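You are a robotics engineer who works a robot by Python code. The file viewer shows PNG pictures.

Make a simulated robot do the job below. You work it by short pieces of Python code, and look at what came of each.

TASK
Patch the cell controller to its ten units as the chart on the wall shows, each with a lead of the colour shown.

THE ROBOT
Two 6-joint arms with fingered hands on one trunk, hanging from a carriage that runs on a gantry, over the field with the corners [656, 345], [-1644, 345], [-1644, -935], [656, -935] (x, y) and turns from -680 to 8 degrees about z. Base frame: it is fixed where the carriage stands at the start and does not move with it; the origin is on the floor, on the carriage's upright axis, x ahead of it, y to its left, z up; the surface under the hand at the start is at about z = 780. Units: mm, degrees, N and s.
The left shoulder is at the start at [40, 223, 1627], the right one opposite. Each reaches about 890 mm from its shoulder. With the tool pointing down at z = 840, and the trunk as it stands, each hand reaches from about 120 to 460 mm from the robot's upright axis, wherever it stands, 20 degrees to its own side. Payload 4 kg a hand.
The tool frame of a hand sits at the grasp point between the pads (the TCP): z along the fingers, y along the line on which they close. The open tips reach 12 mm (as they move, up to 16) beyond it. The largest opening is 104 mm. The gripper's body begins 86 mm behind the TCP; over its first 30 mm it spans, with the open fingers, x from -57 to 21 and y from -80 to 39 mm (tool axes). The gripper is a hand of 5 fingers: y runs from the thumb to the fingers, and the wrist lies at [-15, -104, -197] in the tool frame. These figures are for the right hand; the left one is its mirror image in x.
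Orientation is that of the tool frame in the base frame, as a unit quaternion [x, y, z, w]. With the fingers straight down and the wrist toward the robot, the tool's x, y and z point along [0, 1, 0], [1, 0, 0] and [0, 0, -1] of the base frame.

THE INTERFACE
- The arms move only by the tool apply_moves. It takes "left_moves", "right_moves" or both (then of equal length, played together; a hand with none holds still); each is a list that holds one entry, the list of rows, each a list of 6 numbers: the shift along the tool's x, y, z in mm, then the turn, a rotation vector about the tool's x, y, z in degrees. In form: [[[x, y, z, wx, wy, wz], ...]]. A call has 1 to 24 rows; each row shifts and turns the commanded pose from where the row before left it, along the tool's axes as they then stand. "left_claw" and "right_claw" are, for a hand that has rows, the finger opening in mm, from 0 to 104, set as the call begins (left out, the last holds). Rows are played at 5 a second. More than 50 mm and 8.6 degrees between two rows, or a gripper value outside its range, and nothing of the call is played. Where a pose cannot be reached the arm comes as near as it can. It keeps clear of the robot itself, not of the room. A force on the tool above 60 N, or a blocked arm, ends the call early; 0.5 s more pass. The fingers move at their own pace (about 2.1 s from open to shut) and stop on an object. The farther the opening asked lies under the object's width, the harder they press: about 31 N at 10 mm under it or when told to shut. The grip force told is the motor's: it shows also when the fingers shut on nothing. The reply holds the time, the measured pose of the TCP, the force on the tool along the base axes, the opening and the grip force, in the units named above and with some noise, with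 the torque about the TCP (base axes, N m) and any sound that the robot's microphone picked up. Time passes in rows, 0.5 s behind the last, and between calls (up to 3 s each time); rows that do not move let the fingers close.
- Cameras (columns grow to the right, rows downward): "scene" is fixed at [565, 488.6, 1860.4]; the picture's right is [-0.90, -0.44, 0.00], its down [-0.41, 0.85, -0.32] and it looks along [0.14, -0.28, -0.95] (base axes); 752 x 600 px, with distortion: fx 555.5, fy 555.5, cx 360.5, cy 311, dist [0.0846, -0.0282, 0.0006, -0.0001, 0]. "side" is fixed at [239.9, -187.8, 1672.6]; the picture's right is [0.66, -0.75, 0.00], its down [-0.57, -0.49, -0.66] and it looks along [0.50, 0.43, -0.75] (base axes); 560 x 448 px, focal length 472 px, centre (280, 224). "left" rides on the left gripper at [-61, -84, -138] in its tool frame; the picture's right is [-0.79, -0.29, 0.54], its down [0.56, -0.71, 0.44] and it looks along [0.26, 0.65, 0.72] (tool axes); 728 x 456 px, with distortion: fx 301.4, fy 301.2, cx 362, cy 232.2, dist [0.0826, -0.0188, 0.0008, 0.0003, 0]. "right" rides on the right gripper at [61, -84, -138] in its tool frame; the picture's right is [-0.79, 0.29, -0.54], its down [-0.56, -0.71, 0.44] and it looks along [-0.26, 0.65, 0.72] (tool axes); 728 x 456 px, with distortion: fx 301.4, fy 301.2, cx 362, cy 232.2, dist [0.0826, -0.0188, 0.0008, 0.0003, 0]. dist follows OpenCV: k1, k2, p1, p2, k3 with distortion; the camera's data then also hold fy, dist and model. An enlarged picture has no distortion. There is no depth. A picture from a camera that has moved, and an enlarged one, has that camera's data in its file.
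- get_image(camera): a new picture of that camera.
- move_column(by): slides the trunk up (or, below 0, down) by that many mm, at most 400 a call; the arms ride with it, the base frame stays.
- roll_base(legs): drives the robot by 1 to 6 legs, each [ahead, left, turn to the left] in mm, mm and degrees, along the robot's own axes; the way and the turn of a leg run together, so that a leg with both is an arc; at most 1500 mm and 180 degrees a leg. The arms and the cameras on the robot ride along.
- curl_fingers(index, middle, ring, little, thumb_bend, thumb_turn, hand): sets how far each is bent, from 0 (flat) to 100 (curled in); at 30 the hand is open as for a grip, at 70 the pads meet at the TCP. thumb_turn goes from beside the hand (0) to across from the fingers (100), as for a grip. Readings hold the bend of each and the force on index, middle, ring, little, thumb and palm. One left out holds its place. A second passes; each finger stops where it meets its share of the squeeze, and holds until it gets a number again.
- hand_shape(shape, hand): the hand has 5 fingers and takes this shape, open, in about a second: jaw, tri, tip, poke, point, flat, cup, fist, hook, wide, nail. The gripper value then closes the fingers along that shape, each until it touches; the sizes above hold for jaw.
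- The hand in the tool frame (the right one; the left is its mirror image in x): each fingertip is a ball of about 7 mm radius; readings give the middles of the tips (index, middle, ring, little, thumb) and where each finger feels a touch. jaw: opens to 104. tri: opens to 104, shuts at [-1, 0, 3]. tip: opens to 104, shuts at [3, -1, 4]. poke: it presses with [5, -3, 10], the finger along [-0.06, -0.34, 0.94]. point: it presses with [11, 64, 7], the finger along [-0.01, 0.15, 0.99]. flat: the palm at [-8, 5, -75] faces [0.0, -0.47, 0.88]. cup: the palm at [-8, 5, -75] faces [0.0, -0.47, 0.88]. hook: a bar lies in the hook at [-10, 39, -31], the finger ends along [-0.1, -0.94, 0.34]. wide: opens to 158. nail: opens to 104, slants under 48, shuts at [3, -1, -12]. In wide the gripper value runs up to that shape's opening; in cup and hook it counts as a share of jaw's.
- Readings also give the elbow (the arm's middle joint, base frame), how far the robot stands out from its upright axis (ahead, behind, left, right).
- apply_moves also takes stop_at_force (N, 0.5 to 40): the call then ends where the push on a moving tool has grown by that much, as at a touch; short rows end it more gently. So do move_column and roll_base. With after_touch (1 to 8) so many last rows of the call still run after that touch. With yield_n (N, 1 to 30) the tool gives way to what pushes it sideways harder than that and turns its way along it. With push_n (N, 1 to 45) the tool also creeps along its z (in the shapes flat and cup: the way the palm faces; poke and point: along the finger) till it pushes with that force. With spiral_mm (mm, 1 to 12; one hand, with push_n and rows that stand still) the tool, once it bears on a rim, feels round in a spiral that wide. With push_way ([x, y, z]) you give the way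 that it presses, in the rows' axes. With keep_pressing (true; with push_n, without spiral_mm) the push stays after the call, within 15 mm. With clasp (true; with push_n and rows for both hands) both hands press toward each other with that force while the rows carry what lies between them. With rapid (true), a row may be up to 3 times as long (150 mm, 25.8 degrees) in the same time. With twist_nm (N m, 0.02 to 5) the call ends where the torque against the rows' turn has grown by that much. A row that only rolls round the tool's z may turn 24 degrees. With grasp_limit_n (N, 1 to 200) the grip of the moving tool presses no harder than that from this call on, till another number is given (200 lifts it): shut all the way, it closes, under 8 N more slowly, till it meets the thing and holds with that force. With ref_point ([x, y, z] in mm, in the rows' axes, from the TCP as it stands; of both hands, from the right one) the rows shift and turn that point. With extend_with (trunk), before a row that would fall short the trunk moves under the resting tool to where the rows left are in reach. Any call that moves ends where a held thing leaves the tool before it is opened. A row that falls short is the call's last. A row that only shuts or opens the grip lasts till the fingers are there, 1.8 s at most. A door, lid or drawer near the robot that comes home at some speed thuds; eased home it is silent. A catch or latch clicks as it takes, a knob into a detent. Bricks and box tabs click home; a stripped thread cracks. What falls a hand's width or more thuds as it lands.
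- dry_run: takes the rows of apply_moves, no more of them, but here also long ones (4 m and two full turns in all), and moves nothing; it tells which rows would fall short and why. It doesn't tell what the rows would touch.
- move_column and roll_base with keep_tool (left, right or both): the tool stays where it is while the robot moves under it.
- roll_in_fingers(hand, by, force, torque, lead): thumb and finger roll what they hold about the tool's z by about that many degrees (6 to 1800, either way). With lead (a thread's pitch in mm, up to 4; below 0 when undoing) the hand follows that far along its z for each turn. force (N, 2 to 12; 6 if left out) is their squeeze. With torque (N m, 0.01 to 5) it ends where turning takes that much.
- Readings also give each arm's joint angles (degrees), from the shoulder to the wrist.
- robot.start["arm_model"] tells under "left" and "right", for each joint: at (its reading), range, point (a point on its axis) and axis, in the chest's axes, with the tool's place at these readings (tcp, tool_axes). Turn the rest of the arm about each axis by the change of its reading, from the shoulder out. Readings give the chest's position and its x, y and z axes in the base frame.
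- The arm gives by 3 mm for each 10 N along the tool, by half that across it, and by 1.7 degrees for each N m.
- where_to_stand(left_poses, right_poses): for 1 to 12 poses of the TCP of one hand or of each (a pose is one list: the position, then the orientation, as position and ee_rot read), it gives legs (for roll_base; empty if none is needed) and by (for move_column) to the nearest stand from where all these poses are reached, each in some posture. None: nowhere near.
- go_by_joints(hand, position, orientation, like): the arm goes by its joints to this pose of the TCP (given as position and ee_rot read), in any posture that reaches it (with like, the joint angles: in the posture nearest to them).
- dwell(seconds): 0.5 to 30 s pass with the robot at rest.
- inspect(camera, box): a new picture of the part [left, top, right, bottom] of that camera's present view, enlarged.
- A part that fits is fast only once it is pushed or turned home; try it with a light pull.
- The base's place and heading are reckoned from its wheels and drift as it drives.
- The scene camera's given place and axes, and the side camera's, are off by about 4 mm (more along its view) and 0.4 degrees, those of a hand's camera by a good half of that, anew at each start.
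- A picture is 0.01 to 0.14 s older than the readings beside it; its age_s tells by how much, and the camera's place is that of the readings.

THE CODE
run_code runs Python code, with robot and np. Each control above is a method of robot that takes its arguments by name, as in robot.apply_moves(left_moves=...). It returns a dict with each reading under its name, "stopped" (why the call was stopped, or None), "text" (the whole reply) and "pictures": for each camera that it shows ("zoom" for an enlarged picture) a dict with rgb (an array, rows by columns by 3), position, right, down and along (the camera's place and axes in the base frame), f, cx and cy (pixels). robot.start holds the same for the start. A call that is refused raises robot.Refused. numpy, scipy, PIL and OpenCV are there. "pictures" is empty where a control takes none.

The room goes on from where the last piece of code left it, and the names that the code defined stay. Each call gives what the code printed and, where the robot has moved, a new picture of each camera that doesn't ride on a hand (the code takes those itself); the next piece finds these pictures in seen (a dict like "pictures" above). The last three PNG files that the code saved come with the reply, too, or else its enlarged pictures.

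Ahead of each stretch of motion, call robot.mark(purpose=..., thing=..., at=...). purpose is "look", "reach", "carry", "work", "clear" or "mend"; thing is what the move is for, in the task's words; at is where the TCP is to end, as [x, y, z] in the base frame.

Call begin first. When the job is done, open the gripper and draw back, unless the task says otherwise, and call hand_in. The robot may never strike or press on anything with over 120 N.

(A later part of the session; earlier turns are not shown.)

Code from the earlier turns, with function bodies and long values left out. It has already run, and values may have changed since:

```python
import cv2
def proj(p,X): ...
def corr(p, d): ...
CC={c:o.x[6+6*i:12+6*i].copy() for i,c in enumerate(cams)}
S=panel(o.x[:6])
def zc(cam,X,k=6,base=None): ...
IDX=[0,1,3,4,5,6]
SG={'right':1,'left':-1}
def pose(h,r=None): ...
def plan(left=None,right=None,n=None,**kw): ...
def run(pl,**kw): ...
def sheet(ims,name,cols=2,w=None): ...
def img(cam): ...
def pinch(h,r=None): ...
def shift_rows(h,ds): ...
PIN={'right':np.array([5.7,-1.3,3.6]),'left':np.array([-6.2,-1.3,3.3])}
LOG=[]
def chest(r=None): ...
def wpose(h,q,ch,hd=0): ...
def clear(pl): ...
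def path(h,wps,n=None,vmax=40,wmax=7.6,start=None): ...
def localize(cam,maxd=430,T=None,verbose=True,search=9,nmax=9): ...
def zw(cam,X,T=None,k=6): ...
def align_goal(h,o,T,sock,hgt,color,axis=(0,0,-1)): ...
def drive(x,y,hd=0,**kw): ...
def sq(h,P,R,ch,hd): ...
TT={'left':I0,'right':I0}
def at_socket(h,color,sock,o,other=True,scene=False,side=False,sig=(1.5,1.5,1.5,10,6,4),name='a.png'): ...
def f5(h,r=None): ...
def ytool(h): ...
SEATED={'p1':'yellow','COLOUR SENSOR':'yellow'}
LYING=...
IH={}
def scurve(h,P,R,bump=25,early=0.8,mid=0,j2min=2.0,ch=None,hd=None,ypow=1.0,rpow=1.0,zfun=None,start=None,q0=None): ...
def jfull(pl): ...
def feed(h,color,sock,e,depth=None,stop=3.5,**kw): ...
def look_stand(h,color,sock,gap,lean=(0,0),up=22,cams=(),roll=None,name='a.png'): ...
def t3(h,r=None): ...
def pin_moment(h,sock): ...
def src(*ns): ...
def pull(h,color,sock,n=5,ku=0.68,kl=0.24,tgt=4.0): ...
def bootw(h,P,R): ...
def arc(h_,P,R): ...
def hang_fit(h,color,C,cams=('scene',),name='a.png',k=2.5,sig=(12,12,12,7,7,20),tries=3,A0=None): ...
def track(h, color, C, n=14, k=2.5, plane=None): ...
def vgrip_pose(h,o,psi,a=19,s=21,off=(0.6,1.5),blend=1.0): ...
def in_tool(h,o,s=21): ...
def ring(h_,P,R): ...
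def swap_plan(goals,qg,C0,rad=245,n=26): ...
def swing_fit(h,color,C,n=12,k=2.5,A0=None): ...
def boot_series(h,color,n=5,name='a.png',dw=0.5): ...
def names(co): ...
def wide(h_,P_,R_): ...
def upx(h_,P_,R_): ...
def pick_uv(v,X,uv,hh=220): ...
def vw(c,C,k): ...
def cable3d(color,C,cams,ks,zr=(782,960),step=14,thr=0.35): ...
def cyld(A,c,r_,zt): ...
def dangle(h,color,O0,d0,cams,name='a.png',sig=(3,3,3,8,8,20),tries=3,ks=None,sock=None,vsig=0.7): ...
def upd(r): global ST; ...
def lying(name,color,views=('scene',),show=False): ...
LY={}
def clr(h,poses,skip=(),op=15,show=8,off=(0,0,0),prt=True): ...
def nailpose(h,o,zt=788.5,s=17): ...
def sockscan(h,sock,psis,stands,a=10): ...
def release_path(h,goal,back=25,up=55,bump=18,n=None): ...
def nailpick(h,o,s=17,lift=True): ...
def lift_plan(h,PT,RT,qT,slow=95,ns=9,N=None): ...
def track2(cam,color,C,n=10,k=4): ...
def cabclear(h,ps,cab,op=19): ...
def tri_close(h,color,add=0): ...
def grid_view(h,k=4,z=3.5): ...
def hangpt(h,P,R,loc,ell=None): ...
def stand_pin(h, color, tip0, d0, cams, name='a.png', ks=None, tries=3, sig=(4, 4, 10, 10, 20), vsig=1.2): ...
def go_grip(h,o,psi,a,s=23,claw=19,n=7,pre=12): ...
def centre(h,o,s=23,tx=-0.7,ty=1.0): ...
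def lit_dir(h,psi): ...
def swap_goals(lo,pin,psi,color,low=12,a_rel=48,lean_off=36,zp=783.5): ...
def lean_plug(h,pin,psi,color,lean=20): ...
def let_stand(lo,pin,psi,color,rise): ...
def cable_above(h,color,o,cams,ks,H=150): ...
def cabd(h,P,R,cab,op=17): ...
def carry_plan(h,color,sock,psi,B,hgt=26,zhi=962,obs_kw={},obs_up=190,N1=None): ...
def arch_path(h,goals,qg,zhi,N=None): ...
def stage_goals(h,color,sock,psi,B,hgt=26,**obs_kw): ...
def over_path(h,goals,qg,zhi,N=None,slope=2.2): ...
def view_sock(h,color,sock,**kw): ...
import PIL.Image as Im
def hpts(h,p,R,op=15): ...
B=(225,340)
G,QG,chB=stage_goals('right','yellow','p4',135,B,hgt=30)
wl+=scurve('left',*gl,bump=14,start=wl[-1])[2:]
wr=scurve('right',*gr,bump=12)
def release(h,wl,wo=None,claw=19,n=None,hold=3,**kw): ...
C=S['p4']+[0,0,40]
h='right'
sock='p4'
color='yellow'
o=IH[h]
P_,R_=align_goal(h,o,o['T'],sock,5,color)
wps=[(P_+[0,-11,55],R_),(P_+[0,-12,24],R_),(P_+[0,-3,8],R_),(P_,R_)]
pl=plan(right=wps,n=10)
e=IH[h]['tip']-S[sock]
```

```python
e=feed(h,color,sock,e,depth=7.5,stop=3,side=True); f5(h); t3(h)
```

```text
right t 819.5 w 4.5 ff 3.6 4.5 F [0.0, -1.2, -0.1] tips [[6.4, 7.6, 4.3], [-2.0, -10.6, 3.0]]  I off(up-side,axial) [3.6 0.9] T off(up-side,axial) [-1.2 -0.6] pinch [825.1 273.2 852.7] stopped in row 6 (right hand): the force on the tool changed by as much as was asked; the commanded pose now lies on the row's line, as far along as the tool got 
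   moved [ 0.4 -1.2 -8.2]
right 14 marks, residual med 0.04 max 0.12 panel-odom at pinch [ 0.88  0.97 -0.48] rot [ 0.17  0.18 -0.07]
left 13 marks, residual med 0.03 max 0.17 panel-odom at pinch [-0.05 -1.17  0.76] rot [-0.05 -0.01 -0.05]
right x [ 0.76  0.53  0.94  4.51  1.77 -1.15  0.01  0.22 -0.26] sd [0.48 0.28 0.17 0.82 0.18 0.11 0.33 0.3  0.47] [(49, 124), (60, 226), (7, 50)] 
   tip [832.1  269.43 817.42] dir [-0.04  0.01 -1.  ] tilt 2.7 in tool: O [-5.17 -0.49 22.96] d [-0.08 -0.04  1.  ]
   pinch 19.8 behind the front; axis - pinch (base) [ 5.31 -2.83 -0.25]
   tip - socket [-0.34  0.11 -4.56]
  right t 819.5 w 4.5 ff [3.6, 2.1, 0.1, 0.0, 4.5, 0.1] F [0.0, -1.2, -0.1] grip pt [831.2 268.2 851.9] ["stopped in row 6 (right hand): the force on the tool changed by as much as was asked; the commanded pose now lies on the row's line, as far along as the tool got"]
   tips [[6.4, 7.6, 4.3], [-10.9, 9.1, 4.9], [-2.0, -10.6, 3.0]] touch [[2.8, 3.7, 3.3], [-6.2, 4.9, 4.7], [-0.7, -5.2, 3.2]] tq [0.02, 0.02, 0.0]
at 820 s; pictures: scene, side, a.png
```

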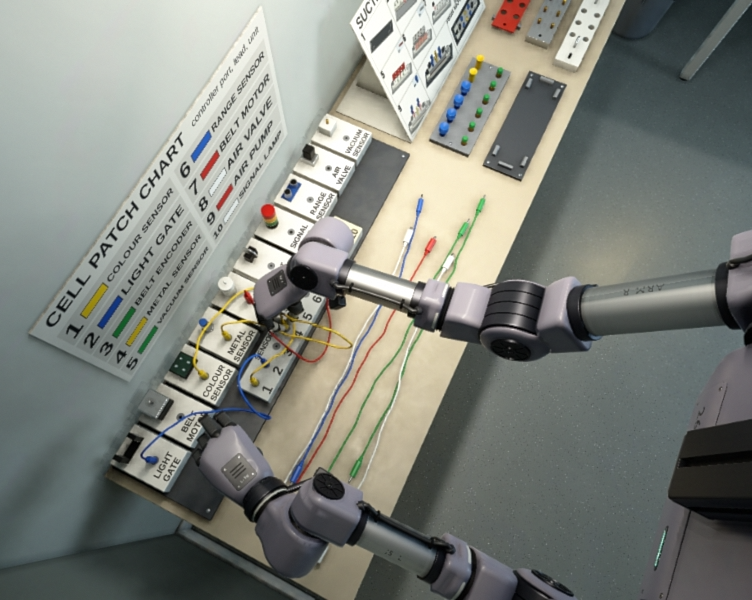

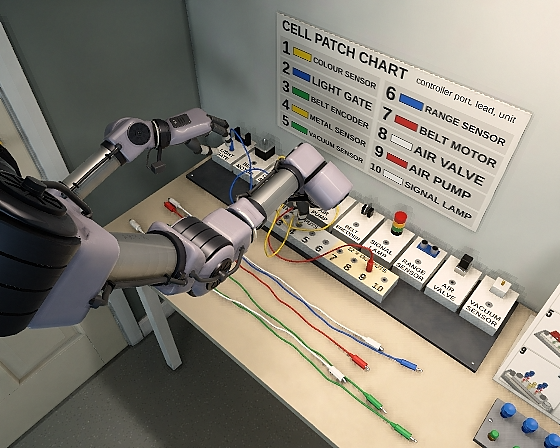

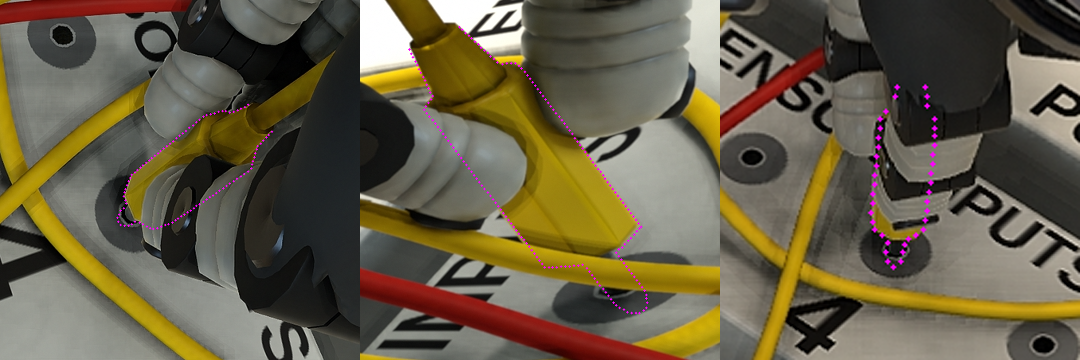

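```python
robot.mark(purpose='work',thing='press yellow plug home in port 4',at=[float(v) for v in pose(h)[0]-[0,0,10]])
r=upd(robot.apply_moves(right_moves=shift_rows(h,[[-0.5,0.2,-1.2],[-0.5,0.2,-1.2],[0,0,-1.0]]))); f5(h)
r=upd(robot.apply_moves(right_moves=[[[0]*6]*2],right_claw=0,grasp_limit_n=12)); f5(h); t3(h); print(pin_moment(h,sock))
e=view_sock(h,color,sock,side=True)
```

```text
right t 820.4 w 4.5 ff [3.9, 2.1, 0.0, 0.0, 5.0, 0.0] F [0.3, -0.4, 3.5] grip pt [832.  269.  849.2] []
  right t 821.5 w 1.7 ff [6.1, 6.4, 0.0, 0.1, 10.0, 0.0] F [0.9, 0.3, 2.0] grip pt [831.9 268.9 848.8] []
   tips [[6.4, 7.6, 4.3], [-10.4, 6.4, 4.0], [-0.2, -9.9, 3.0]] touch [[3.0, 4.9, 3.0], [-6.0, 3.7, 7.6], [-0.7, -4.0, 3.2]] tq [0.02, -0.03, 0.01]
(array([10.88,  3.88]), array([-0.13,  0.36,  0.  ]))
right 13 marks, residual med 0.04 max 0.13 panel-odom at pinch [ 0.42  0.19 -1.44] rot [ 0.    0.15 -0.12]
left 13 marks, residual med 0.04 max 0.17 panel-odom at pinch [ 0.08 -1.17  0.91] rot [-0.05  0.01 -0.06]
right x [-1.06  0.21 -0.98  3.29 -1.16 -0.16  0.15 -0.17 -0.19] sd [0.52 0.34 0.17 1.66 0.19 0.14 0.36 0.34 0.51] [(48, 122), (53, 221), (6, 51)] 
   tip [832.47 269.24 814.51] dir [-0.03 -0.01 -1.  ] tilt 1.7 in tool: O [-4.45 -0.29 21.96] d [-0.1  -0.04  0.99]
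   pinch 18.9 behind the front; axis - pinch (base) [ 5.14 -2.83 -0.12]
   tip - socket [ 0.03 -0.08 -7.46]
at 822 s; pictures: scene, side, a.png
```

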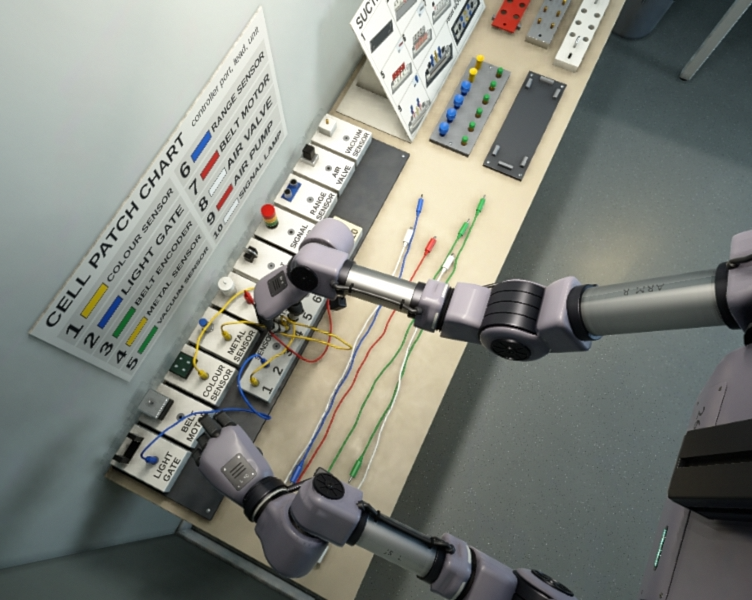

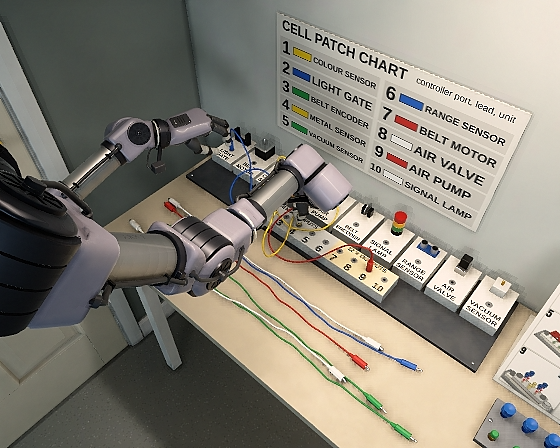

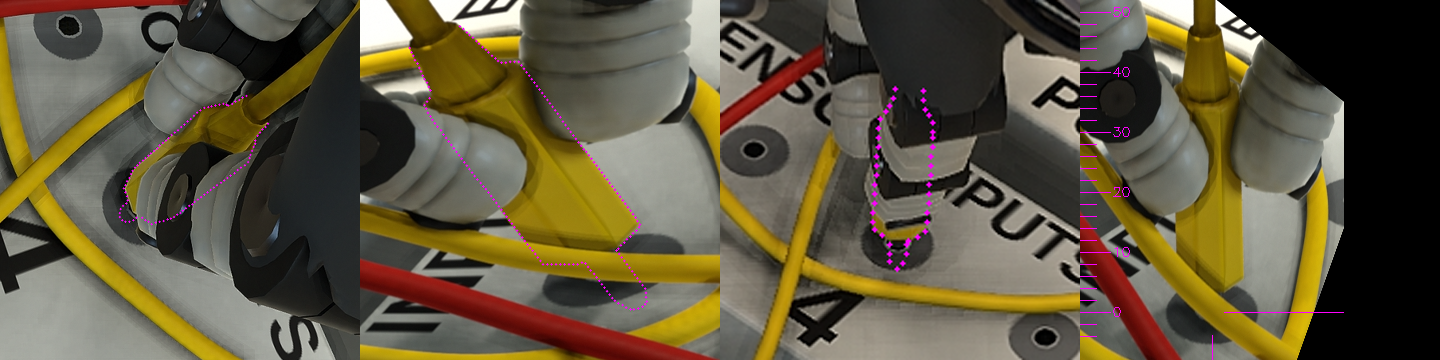

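```python
def press1(h,sock,down=12,fx=0.33,ratio=0.2,n=4,stop=30,**kw):
    M,dF=pin_moment(h,sock); tot=np.array([-fx*down,0,-down])-ytool(h)*down*ratio; c=np.clip(-0.8*dF,-4,4)
    rows=[tot/n+(c/2 if k<2 else 0) for k in range(n)]
    r=upd(robot.apply_moves(**{h+'_moves':shift_rows(h,rows)},stop_at_force=stop,**kw)); f5(h); t3(h); print('   side',pin_moment(h,sock)[1].round(1)); return 'snap' in r['text']
print(press1(h,sock,12,grasp_limit_n=200))
```

```text
right t 822.9 w 0.0 ff [17.7, 23.4, 0.1, 0.0, 29.3, 0.0] F [4.5, 0.9, 9.6] grip pt [831.3 268.2 842.1] ['heard: snap']
   tips [[6.7, 7.8, 3.9], [-9.8, 8.2, 5.2], [-2.6, -8.1, 1.8]] touch [[3.9, 5.0, 4.7], [-6.9, 6.2, 9.3], [-2.6, -4.2, 3.3]] tq [0.01, -0.16, 0.0]
   side [ 0.8 -0.9  0. ]
True
at 823 s; pictures: scene, side
```

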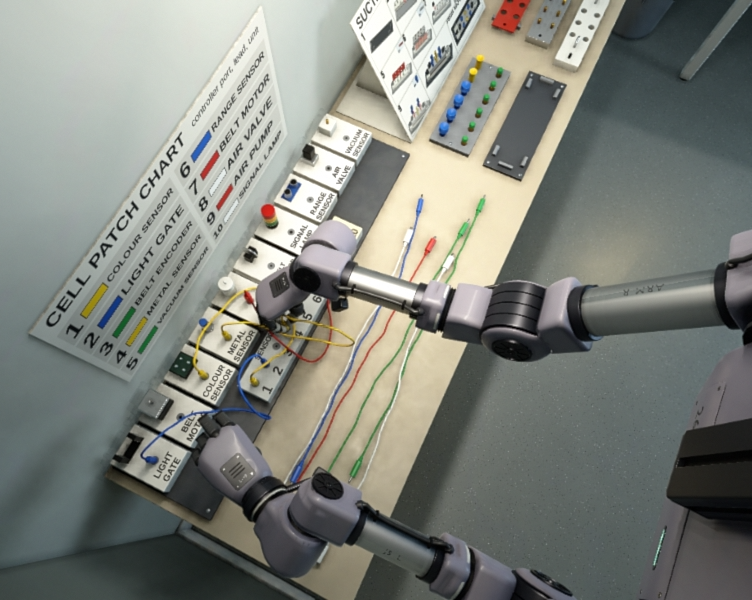

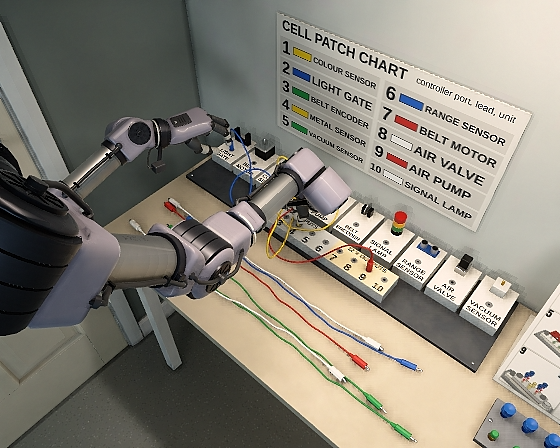

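```python
print(pull(h,color,sock,tgt=4.5))
o=look_stand(h,color,sock,0.5,(0,0),19,cams=('side',))
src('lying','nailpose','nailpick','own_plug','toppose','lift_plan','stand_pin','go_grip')
print(LY,LYING)
```

```text
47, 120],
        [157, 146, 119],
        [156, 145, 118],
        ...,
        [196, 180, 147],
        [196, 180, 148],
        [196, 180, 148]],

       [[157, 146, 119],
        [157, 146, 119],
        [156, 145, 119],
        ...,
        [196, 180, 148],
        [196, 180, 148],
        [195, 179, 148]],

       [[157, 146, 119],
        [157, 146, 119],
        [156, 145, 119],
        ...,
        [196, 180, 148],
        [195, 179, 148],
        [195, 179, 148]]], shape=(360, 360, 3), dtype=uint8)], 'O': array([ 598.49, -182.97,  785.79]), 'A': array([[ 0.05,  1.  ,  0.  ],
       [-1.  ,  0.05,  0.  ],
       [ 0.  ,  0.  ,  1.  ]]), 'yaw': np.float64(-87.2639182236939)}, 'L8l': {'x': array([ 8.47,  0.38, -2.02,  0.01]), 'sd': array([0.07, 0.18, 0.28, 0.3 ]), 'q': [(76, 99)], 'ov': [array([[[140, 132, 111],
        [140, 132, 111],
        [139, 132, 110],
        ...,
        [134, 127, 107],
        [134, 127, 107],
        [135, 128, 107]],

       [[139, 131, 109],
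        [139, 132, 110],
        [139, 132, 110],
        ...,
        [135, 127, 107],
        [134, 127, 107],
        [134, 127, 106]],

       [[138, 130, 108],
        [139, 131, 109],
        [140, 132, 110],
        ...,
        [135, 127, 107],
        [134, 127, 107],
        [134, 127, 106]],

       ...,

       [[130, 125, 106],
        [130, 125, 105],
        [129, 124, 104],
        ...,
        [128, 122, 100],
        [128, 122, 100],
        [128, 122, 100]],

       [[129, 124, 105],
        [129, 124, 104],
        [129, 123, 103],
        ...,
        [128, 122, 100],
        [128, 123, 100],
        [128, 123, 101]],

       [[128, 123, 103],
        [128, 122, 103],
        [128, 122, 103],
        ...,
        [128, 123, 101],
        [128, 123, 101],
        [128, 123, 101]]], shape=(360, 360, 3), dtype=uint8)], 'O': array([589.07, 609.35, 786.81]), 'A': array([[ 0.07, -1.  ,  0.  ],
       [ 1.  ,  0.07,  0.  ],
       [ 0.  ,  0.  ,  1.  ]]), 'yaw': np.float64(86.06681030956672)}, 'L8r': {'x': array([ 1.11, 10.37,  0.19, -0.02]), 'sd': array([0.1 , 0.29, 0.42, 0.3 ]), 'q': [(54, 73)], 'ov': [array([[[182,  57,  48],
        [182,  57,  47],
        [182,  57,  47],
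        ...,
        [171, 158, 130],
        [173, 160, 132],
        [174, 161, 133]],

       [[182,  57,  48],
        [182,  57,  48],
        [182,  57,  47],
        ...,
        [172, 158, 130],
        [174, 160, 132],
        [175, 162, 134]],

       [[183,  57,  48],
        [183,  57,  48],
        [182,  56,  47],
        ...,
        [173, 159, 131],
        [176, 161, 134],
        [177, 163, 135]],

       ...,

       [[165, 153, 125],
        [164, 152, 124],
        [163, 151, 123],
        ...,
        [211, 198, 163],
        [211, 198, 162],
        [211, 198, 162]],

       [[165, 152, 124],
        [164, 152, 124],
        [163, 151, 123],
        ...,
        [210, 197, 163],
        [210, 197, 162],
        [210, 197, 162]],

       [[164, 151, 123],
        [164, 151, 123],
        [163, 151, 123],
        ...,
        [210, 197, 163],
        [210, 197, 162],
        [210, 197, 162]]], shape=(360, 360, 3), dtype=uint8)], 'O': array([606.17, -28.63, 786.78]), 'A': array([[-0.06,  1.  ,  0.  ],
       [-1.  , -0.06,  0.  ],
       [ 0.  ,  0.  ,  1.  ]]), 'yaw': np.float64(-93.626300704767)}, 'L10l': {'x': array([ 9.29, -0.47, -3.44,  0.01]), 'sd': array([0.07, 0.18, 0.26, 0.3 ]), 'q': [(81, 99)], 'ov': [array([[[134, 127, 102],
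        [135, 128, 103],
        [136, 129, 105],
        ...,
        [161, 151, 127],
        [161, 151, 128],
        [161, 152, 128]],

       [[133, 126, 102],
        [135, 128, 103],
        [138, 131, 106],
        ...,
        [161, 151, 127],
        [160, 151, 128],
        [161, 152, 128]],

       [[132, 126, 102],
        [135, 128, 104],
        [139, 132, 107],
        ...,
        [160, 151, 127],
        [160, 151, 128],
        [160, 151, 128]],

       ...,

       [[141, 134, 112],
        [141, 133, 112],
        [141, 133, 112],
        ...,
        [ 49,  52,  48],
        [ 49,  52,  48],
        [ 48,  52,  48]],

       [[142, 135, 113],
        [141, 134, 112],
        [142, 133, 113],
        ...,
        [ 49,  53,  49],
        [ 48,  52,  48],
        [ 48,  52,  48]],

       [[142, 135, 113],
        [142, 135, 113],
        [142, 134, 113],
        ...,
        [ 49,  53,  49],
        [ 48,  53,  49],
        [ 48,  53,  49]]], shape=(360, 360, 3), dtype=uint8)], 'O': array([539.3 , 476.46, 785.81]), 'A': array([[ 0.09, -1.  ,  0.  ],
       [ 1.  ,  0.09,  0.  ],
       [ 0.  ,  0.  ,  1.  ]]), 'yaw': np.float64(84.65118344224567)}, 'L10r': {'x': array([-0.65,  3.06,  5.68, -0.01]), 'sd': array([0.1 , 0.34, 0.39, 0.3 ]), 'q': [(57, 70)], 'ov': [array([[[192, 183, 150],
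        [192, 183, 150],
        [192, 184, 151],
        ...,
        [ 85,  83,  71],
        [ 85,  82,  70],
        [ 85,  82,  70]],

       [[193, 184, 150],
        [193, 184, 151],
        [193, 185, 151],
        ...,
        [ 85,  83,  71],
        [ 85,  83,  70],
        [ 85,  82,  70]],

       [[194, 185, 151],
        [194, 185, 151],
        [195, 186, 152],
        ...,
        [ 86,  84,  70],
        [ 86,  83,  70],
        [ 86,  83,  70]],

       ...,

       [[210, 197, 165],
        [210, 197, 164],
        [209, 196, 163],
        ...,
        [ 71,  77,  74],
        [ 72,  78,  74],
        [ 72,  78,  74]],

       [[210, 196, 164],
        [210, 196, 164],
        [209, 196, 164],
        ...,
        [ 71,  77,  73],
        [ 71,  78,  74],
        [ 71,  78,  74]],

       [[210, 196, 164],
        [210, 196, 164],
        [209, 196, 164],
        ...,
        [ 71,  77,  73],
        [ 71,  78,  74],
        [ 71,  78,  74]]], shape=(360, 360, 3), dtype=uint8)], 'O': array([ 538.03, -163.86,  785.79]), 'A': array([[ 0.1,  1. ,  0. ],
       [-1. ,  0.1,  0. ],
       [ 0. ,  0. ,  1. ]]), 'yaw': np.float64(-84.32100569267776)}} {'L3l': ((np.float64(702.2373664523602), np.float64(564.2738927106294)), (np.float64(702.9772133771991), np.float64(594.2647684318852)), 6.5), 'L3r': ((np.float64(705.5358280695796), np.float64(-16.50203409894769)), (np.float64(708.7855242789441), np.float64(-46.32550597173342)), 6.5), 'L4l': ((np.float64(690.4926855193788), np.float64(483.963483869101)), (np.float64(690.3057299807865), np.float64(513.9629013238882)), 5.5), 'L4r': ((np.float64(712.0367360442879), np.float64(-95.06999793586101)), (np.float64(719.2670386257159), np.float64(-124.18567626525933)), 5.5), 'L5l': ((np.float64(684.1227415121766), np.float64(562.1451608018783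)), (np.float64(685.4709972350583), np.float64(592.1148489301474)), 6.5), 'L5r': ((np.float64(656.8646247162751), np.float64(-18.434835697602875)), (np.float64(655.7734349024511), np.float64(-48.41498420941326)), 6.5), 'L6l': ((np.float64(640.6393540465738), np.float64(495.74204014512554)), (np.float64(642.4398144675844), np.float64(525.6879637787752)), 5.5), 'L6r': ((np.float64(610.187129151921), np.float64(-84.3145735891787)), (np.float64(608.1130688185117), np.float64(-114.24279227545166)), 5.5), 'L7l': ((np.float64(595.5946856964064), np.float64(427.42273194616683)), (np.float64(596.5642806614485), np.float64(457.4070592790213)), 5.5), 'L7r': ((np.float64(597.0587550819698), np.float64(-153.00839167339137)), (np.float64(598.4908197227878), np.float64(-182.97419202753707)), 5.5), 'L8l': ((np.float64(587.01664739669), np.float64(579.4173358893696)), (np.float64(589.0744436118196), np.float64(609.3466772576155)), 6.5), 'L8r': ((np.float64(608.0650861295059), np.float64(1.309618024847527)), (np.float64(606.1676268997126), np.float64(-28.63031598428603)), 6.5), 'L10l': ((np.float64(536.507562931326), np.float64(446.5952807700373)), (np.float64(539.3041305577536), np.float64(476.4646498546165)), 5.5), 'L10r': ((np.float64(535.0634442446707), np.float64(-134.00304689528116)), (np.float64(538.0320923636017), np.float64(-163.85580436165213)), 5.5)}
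at 824 s; pictures: scene, side, a.png
```

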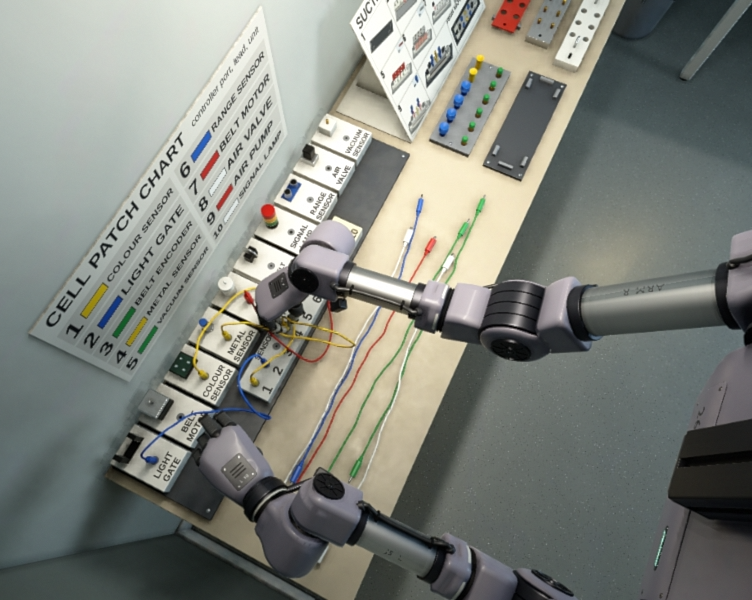

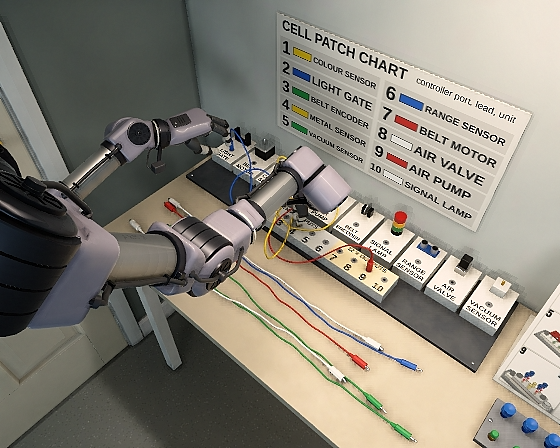

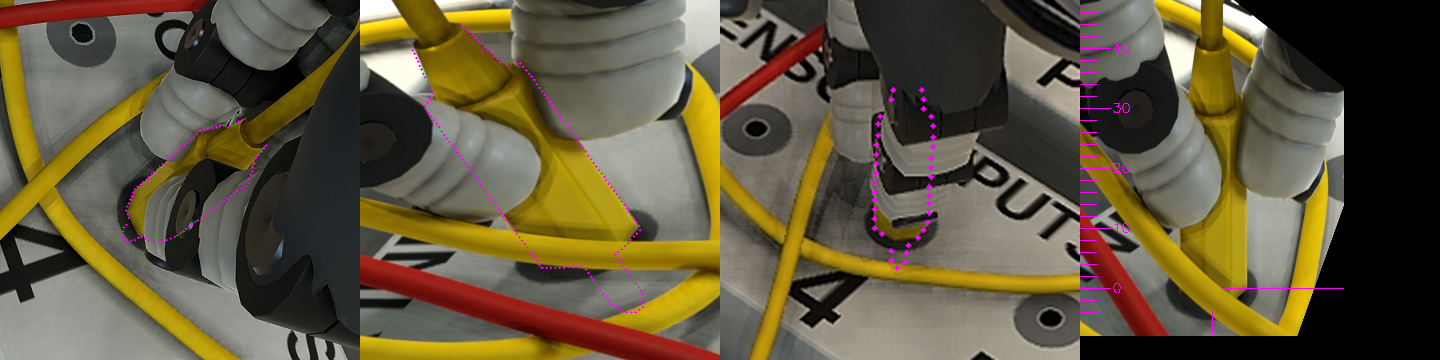

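```python
f5('right'); print('gap',o['gap']); SEATED['p4']='yellow'
for k in ('L10l','L10r'): LYING.pop(k,None); LY.pop(k,None)
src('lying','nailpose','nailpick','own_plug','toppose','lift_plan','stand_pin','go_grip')
```

```text
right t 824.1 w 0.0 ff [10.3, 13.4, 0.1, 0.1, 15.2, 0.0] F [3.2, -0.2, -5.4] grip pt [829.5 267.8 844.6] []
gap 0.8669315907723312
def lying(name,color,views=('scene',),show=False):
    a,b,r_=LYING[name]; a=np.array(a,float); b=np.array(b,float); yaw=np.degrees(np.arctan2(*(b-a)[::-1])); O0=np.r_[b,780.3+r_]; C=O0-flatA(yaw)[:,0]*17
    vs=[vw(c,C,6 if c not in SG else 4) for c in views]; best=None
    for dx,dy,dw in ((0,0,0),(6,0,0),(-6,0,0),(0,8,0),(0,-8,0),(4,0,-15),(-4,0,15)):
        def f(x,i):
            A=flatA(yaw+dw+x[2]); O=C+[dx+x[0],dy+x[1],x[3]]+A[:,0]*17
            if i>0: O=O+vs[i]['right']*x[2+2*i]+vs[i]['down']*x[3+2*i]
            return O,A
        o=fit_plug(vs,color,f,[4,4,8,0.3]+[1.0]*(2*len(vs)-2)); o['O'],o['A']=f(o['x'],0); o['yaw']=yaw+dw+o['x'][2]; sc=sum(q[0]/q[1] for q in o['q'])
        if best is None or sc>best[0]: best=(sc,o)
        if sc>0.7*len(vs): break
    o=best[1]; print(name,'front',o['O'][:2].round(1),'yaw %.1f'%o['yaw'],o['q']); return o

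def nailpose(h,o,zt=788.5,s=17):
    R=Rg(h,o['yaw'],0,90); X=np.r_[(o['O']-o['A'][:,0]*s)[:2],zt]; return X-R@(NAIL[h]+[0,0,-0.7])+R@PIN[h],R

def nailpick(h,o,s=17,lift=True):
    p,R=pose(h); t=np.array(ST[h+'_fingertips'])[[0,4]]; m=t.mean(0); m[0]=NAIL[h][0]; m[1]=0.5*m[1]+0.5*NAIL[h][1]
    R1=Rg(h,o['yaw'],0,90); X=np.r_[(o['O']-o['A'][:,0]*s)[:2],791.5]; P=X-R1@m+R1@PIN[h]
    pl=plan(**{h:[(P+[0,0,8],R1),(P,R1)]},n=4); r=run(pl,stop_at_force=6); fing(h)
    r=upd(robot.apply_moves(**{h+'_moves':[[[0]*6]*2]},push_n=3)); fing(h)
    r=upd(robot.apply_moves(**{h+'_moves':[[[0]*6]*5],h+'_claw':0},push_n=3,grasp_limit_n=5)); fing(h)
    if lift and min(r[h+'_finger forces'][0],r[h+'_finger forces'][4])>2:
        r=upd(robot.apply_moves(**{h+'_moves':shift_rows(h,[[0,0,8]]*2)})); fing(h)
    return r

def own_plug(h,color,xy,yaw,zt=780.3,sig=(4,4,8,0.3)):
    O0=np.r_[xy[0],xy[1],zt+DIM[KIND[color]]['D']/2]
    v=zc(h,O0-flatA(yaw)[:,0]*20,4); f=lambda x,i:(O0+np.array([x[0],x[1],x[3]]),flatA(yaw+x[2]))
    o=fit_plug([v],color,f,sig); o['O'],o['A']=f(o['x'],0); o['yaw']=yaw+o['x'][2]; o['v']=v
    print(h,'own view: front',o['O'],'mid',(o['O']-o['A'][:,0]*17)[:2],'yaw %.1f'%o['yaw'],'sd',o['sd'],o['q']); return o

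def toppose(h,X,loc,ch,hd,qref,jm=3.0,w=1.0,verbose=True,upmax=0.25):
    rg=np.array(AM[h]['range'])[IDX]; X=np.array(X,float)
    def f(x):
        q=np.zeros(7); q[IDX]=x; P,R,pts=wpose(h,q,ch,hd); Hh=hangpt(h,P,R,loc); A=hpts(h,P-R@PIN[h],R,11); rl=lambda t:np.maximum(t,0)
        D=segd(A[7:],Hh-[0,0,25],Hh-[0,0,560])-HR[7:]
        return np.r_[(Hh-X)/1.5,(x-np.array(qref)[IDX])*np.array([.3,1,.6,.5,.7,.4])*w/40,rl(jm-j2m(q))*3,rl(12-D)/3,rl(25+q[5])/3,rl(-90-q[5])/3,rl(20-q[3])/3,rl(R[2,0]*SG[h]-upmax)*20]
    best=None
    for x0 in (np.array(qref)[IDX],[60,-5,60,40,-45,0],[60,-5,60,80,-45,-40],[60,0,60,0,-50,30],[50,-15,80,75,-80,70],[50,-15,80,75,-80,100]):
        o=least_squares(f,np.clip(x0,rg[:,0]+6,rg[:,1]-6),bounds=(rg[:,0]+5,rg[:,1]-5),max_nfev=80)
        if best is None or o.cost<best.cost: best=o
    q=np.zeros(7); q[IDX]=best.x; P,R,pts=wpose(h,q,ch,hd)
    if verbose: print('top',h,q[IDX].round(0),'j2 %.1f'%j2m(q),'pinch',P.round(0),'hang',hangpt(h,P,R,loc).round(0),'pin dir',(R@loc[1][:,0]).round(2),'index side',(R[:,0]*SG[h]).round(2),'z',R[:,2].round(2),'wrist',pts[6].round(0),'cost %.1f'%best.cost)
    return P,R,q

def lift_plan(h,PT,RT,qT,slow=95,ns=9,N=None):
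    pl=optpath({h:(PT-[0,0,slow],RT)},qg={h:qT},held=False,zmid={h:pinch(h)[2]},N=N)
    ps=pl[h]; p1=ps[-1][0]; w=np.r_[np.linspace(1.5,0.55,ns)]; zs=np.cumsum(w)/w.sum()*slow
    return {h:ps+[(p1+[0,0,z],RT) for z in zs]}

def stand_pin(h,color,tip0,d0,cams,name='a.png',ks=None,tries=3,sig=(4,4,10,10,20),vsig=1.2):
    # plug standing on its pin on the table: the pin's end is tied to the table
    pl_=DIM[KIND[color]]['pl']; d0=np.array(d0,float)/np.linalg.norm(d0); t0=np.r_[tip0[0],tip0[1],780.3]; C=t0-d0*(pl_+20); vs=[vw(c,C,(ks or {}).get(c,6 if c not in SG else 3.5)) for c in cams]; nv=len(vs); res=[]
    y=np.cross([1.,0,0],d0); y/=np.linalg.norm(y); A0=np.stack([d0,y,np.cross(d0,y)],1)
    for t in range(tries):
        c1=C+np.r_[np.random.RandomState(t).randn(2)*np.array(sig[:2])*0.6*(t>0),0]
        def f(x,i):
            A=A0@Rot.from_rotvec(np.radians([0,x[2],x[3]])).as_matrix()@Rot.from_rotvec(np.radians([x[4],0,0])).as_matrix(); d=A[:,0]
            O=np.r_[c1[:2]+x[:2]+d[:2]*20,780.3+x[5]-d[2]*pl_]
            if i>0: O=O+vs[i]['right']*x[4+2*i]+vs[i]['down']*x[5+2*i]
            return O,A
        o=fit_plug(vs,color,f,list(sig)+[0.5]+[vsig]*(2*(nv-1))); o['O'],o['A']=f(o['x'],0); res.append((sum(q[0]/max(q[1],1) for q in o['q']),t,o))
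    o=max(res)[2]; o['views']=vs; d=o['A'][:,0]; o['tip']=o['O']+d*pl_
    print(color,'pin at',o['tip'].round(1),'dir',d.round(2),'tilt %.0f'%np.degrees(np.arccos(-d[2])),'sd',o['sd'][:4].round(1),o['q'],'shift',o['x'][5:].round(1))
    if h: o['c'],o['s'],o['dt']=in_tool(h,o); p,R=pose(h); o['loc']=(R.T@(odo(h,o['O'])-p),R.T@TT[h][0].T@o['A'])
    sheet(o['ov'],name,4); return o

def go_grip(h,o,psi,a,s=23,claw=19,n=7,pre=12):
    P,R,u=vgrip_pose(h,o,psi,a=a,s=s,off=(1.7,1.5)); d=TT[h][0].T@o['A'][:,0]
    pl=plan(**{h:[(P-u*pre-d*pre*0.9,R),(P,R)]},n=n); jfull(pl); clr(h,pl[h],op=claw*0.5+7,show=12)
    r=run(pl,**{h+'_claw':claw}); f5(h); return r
at 824 s; pictures: none, as the robot has not moved
```

```python
for r in LOG:
    if 690<r['time_s']<790:
        print('%.1f'%r['time_s'],'ch',np.round(r['chest position'] if 'chest position' in r else chest(r)[0]).astype(int).tolist(),'L',np.round(r['left_position']).astype(int).tolist(),r['left_gripper_width'],r['left_finger forces'][4],np.round(r['left_joint angles']).astype(int)[IDX].tolist(),'R',np.round(r['right_position']).astype(int).tolist(),r['right_gripper_width'],r['right_finger forces'][4],np.round(r['right_joint angles']).astype(int)[IDX].tolist())
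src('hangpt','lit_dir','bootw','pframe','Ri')
```

```text
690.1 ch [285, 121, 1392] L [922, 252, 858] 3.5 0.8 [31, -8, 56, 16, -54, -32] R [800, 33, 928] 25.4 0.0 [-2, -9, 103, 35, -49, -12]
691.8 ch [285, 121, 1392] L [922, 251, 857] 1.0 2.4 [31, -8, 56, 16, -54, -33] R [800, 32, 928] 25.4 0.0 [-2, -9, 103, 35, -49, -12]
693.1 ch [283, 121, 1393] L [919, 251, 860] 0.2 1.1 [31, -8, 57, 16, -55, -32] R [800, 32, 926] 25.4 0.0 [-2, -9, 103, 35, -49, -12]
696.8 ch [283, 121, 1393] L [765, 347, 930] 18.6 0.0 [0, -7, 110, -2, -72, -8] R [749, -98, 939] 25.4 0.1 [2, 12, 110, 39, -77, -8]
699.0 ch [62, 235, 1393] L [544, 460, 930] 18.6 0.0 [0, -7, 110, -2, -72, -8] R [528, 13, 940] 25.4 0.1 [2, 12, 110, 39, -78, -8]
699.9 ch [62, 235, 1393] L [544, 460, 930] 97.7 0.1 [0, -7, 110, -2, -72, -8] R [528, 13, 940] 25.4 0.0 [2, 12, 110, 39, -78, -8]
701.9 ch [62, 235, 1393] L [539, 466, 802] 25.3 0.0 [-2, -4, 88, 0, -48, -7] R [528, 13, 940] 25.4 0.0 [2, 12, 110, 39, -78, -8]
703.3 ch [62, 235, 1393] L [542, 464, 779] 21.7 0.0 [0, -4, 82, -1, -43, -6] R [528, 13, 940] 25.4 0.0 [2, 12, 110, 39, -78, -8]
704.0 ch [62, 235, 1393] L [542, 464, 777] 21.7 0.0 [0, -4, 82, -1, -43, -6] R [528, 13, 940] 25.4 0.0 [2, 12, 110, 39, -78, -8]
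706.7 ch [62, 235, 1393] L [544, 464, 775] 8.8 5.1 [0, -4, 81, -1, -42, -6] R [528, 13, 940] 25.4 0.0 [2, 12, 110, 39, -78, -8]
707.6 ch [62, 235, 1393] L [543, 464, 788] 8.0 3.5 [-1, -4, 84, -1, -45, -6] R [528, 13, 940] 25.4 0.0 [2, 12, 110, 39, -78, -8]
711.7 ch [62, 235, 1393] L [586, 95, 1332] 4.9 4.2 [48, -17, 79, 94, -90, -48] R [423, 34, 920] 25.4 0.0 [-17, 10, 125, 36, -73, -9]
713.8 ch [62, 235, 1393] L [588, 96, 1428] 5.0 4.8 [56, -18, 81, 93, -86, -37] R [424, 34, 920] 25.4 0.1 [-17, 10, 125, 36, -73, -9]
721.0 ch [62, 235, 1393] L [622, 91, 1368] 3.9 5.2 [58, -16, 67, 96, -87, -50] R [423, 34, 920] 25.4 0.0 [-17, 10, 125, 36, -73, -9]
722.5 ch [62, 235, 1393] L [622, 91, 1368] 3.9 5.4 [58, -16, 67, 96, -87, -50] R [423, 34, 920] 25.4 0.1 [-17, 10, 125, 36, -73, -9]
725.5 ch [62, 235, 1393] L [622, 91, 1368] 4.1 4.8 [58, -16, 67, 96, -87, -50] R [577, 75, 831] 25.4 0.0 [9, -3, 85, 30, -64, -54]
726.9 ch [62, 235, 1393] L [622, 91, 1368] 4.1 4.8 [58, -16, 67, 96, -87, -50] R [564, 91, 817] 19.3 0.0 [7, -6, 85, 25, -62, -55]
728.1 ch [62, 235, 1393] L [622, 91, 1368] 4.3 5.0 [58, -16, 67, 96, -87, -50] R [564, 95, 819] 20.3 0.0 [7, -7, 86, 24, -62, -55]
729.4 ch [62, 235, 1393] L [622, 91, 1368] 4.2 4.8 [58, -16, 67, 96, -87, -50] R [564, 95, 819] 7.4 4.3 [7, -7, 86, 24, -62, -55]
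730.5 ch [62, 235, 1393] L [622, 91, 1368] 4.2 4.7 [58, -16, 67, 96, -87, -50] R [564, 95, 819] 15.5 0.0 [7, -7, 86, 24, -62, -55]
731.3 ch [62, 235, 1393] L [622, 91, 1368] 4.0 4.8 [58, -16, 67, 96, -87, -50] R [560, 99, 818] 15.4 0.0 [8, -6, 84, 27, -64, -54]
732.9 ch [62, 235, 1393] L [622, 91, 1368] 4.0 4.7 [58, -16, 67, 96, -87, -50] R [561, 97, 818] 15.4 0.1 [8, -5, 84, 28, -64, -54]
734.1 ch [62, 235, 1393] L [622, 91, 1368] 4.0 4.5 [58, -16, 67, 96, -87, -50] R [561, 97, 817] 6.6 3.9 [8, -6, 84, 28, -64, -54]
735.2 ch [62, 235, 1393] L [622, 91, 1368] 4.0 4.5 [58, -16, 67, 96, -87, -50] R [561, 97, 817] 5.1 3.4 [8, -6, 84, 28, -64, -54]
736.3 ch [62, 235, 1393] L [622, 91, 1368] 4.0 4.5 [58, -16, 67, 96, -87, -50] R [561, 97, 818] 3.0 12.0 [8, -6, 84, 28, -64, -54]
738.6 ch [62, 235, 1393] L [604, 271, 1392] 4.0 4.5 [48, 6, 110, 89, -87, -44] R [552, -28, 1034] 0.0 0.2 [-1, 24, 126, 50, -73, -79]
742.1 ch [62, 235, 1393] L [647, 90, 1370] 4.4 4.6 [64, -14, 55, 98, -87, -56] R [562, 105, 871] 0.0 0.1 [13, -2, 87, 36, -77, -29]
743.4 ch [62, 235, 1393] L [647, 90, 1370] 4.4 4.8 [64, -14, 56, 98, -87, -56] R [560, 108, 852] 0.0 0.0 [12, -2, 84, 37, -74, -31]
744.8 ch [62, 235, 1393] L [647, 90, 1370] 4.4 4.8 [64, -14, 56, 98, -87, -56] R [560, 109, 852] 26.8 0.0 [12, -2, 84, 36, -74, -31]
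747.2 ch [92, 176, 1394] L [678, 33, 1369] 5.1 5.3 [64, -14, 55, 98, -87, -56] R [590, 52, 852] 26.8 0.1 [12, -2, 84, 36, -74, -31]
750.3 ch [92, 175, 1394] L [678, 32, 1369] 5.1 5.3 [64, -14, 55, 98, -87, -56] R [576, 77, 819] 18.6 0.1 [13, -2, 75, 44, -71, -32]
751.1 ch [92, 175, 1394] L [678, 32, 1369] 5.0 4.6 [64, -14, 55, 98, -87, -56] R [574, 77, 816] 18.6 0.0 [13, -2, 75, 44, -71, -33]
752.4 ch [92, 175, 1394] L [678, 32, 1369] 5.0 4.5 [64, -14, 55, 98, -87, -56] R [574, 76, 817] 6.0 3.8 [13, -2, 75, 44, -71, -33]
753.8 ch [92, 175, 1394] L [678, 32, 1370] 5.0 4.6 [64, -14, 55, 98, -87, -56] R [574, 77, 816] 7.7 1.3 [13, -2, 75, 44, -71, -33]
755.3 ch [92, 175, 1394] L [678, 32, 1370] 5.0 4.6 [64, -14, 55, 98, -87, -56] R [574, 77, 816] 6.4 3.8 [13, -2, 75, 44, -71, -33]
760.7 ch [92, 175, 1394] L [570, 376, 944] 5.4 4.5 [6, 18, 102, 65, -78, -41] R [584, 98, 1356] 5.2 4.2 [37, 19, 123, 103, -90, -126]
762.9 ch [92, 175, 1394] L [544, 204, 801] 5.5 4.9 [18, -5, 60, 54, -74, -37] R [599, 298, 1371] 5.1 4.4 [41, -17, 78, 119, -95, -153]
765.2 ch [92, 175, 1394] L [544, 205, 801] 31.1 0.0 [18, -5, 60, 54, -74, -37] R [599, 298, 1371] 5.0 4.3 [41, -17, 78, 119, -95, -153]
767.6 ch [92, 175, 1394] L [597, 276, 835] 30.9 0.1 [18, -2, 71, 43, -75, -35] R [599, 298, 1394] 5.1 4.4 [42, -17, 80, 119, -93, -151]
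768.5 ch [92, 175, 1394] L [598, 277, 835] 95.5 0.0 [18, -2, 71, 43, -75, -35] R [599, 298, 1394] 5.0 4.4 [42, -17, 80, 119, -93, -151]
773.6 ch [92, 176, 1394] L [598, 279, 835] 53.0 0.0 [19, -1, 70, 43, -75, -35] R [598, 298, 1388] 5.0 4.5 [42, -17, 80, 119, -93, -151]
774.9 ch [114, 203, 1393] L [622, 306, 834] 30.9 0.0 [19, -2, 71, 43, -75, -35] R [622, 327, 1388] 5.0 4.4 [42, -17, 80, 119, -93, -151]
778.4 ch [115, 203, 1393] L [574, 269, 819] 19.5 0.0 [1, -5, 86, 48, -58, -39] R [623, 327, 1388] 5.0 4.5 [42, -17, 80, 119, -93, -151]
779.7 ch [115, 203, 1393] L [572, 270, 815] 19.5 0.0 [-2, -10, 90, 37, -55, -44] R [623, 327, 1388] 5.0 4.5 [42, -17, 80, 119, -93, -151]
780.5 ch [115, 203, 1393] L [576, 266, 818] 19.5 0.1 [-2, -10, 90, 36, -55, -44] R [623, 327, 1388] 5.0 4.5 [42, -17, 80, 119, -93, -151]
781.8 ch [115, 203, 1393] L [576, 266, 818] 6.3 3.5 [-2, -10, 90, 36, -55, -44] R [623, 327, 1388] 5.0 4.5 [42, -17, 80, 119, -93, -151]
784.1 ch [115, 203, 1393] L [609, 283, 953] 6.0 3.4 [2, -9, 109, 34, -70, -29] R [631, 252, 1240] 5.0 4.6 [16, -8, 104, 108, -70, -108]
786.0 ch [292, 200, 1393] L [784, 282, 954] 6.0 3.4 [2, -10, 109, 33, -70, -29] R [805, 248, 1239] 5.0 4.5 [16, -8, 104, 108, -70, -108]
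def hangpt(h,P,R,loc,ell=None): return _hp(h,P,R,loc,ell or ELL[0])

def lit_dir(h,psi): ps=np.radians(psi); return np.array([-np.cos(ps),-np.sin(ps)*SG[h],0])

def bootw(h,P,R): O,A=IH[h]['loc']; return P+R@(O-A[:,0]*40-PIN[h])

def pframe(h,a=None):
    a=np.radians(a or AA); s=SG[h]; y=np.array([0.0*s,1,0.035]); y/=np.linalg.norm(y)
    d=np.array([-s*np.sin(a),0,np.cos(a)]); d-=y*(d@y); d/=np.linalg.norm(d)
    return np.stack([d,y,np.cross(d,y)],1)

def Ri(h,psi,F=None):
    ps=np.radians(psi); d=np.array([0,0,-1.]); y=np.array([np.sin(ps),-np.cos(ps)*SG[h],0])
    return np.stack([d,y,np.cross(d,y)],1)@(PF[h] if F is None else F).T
at 824 s; pictures: none, as the robot has not moved
```

```python
def qpose(h,q6,ch=None,hd=0):
    q=np.zeros(7); q[IDX]=q6; return wpose(h,q,chest()[0] if ch is None else ch,hd)[:2]
B=(75,345); ch,hd=chest(); chB=np.array([B[0],B[1],ch[2]]); dB=chB-ch
o8=LY['L8l']; Pn,Rn=nailpose('left',o8); print(Pn,sq('left',Pn,Rn,chB,0),sq('left',Pn+[0,0,150],Rn,chB,0))
gl=(Pn+[0,0,150]-dB,Rn); gr=qpose('right',[-17,10,125,36,-73,-9]); gr=(gr[0]+[0,0,10],gr[1]); print(gl[0],gr[0],gr[0]+dB)
P=pinch('right'); R=pose('right')[1]
wr=[(P+[0,0,14],R),(P+[0,0,45],R),(P+[-4,-4,85],R)]; wr+=scurve('right',*gr,bump=25,start=wr[-1])[2:]
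wl=scurve('left',*gl,bump=8)
pl=release('right',wr,wl,n=18); jfull(pl); clear(pl); clr('right',pl['right'],op=18,skip=('p4',)); clr('left',pl['left'],op=18)
print([ (p+R@PIN['right']).round(0).tolist() for p,R in pl['right']][::2])
```

```text
[589.01 590.11 772.53] [  6  -1  74   2 -42  -5] e0 j10 [  5  -2 103   1 -70  -5] e0 j9
[738.01 588.01 922.53] [581.6  151.19 929.08] [432.6  153.29 929.08]
  right 21 rows; end q [-17.  10. 127.  36. -74.  -8.] j2 margin 2.0 err 0.0 min|q6| 62 max joint step 7 row max 23 mm 2.2 deg
  left 21 rows; end q [  5.  -2. 103.   1. -70.  -5.] j2 margin 2.3 err 0.0 min|q6| 37 max joint step 3 row max 7 mm 2.0 deg
  right lowest 838 lowest over panel 838 max x 895 y -10..313
  left lowest 915 lowest over panel 942 max x 832 y 464..659
  hands apart 180; pinch distance max 474
   right clear: >8
   left clear: >8
[[823.0, 273.0, 845.0], [823.0, 273.0, 845.0], [823.0, 273.0, 877.0], [821.0, 271.0, 921.0], [796.0, 257.0, 942.0], [759.0, 235.0, 952.0], [721.0, 220.0, 955.0], [683.0, 201.0, 952.0], [646.0, 183.0, 946.0], [609.0, 165.0, 936.0], [582.0, 151.0, 929.0]]
at 824 s; pictures: none, as the robot has not moved
```

```python
robot.mark(purpose='clear',thing='yellow plug in port 4',at=[float(v) for v in pl['right'][-1][0]])
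r=run(pl,right_claw=21); f5('right')
robot.mark(purpose='reach',thing='white lead for port 10',at=[float(v) for v in Pn+[0,0,150]])
r=drive(*B); print(chest())
for h_ in SG: TT[h_]=localize(h_,T=TT[h_]) or TT[h_]
def topmap(x0=505,x1=1003,y0=-230,y1=655,z=783,s=2,cam='scene',k=None):
    v=vw(cam,np.array([(x0+x1)/2,(y0+y1)/2,z]),k) if k else corr(img(cam),CC[cam])
    Y,X=np.meshgrid(np.arange(y1,y0,-1/s),np.arange(x1,x0,-1/s)); P=np.c_[X.ravel(),Y.ravel(),np.full(X.size,z)]; uv=proj(v,P)
    im=cv2.remap(v['rgb'],uv[:,0].reshape(X.shape).astype(np.float32),uv[:,1].reshape(X.shape).astype(np.float32),cv2.INTER_CUBIC)
    for x in range(int(np.ceil(x0/50))*50,x1,50): cv2.line(im,(0,int((x1-x)*s)),(12,int((x1-x)*s)),(255,0,255),1); cv2.putText(im,str(x),(14,int((x1-x)*s)+4),0,0.45,(255,0,255),1)
    for y in range(int(np.ceil(y0/50))*50,y1,50): cv2.line(im,(int((y1-y)*s),0),(int((y1-y)*s),12),(255,0,255),1); cv2.putText(im,str(y),(int((y1-y)*s)-12,26),0,0.45,(255,0,255),1)
    return im
Im.fromarray(topmap()).save('b.png')
o=look_stand('right','yellow','p4',0.5,(0,0),19,cams=('side','scene'))
```

```text
right t 829.6 w 21.8 ff [0.0, 0.0, 0.1, 0.1, 0.0, 0.1] F [0.0, 0.4, 0.0] grip pt [587.8 146.8 928. ] []
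(array([  75.8,  341.5, 1393.6]), -0.07448447140744036)
right only 0 marks
left only 1 marks
   p4 gap 0.8 lean (x,y) [-0.6 -0.6] roll 5 sd [0.47 0.67 0.45] [(31, 64), (33, 47), (23, 36)]
   plug axis - grip centre [390.9 122.7 -85.8] in tool [-58.9 405.1  87.3]
at 831 s; pictures: scene, side, b.png, a.png
```

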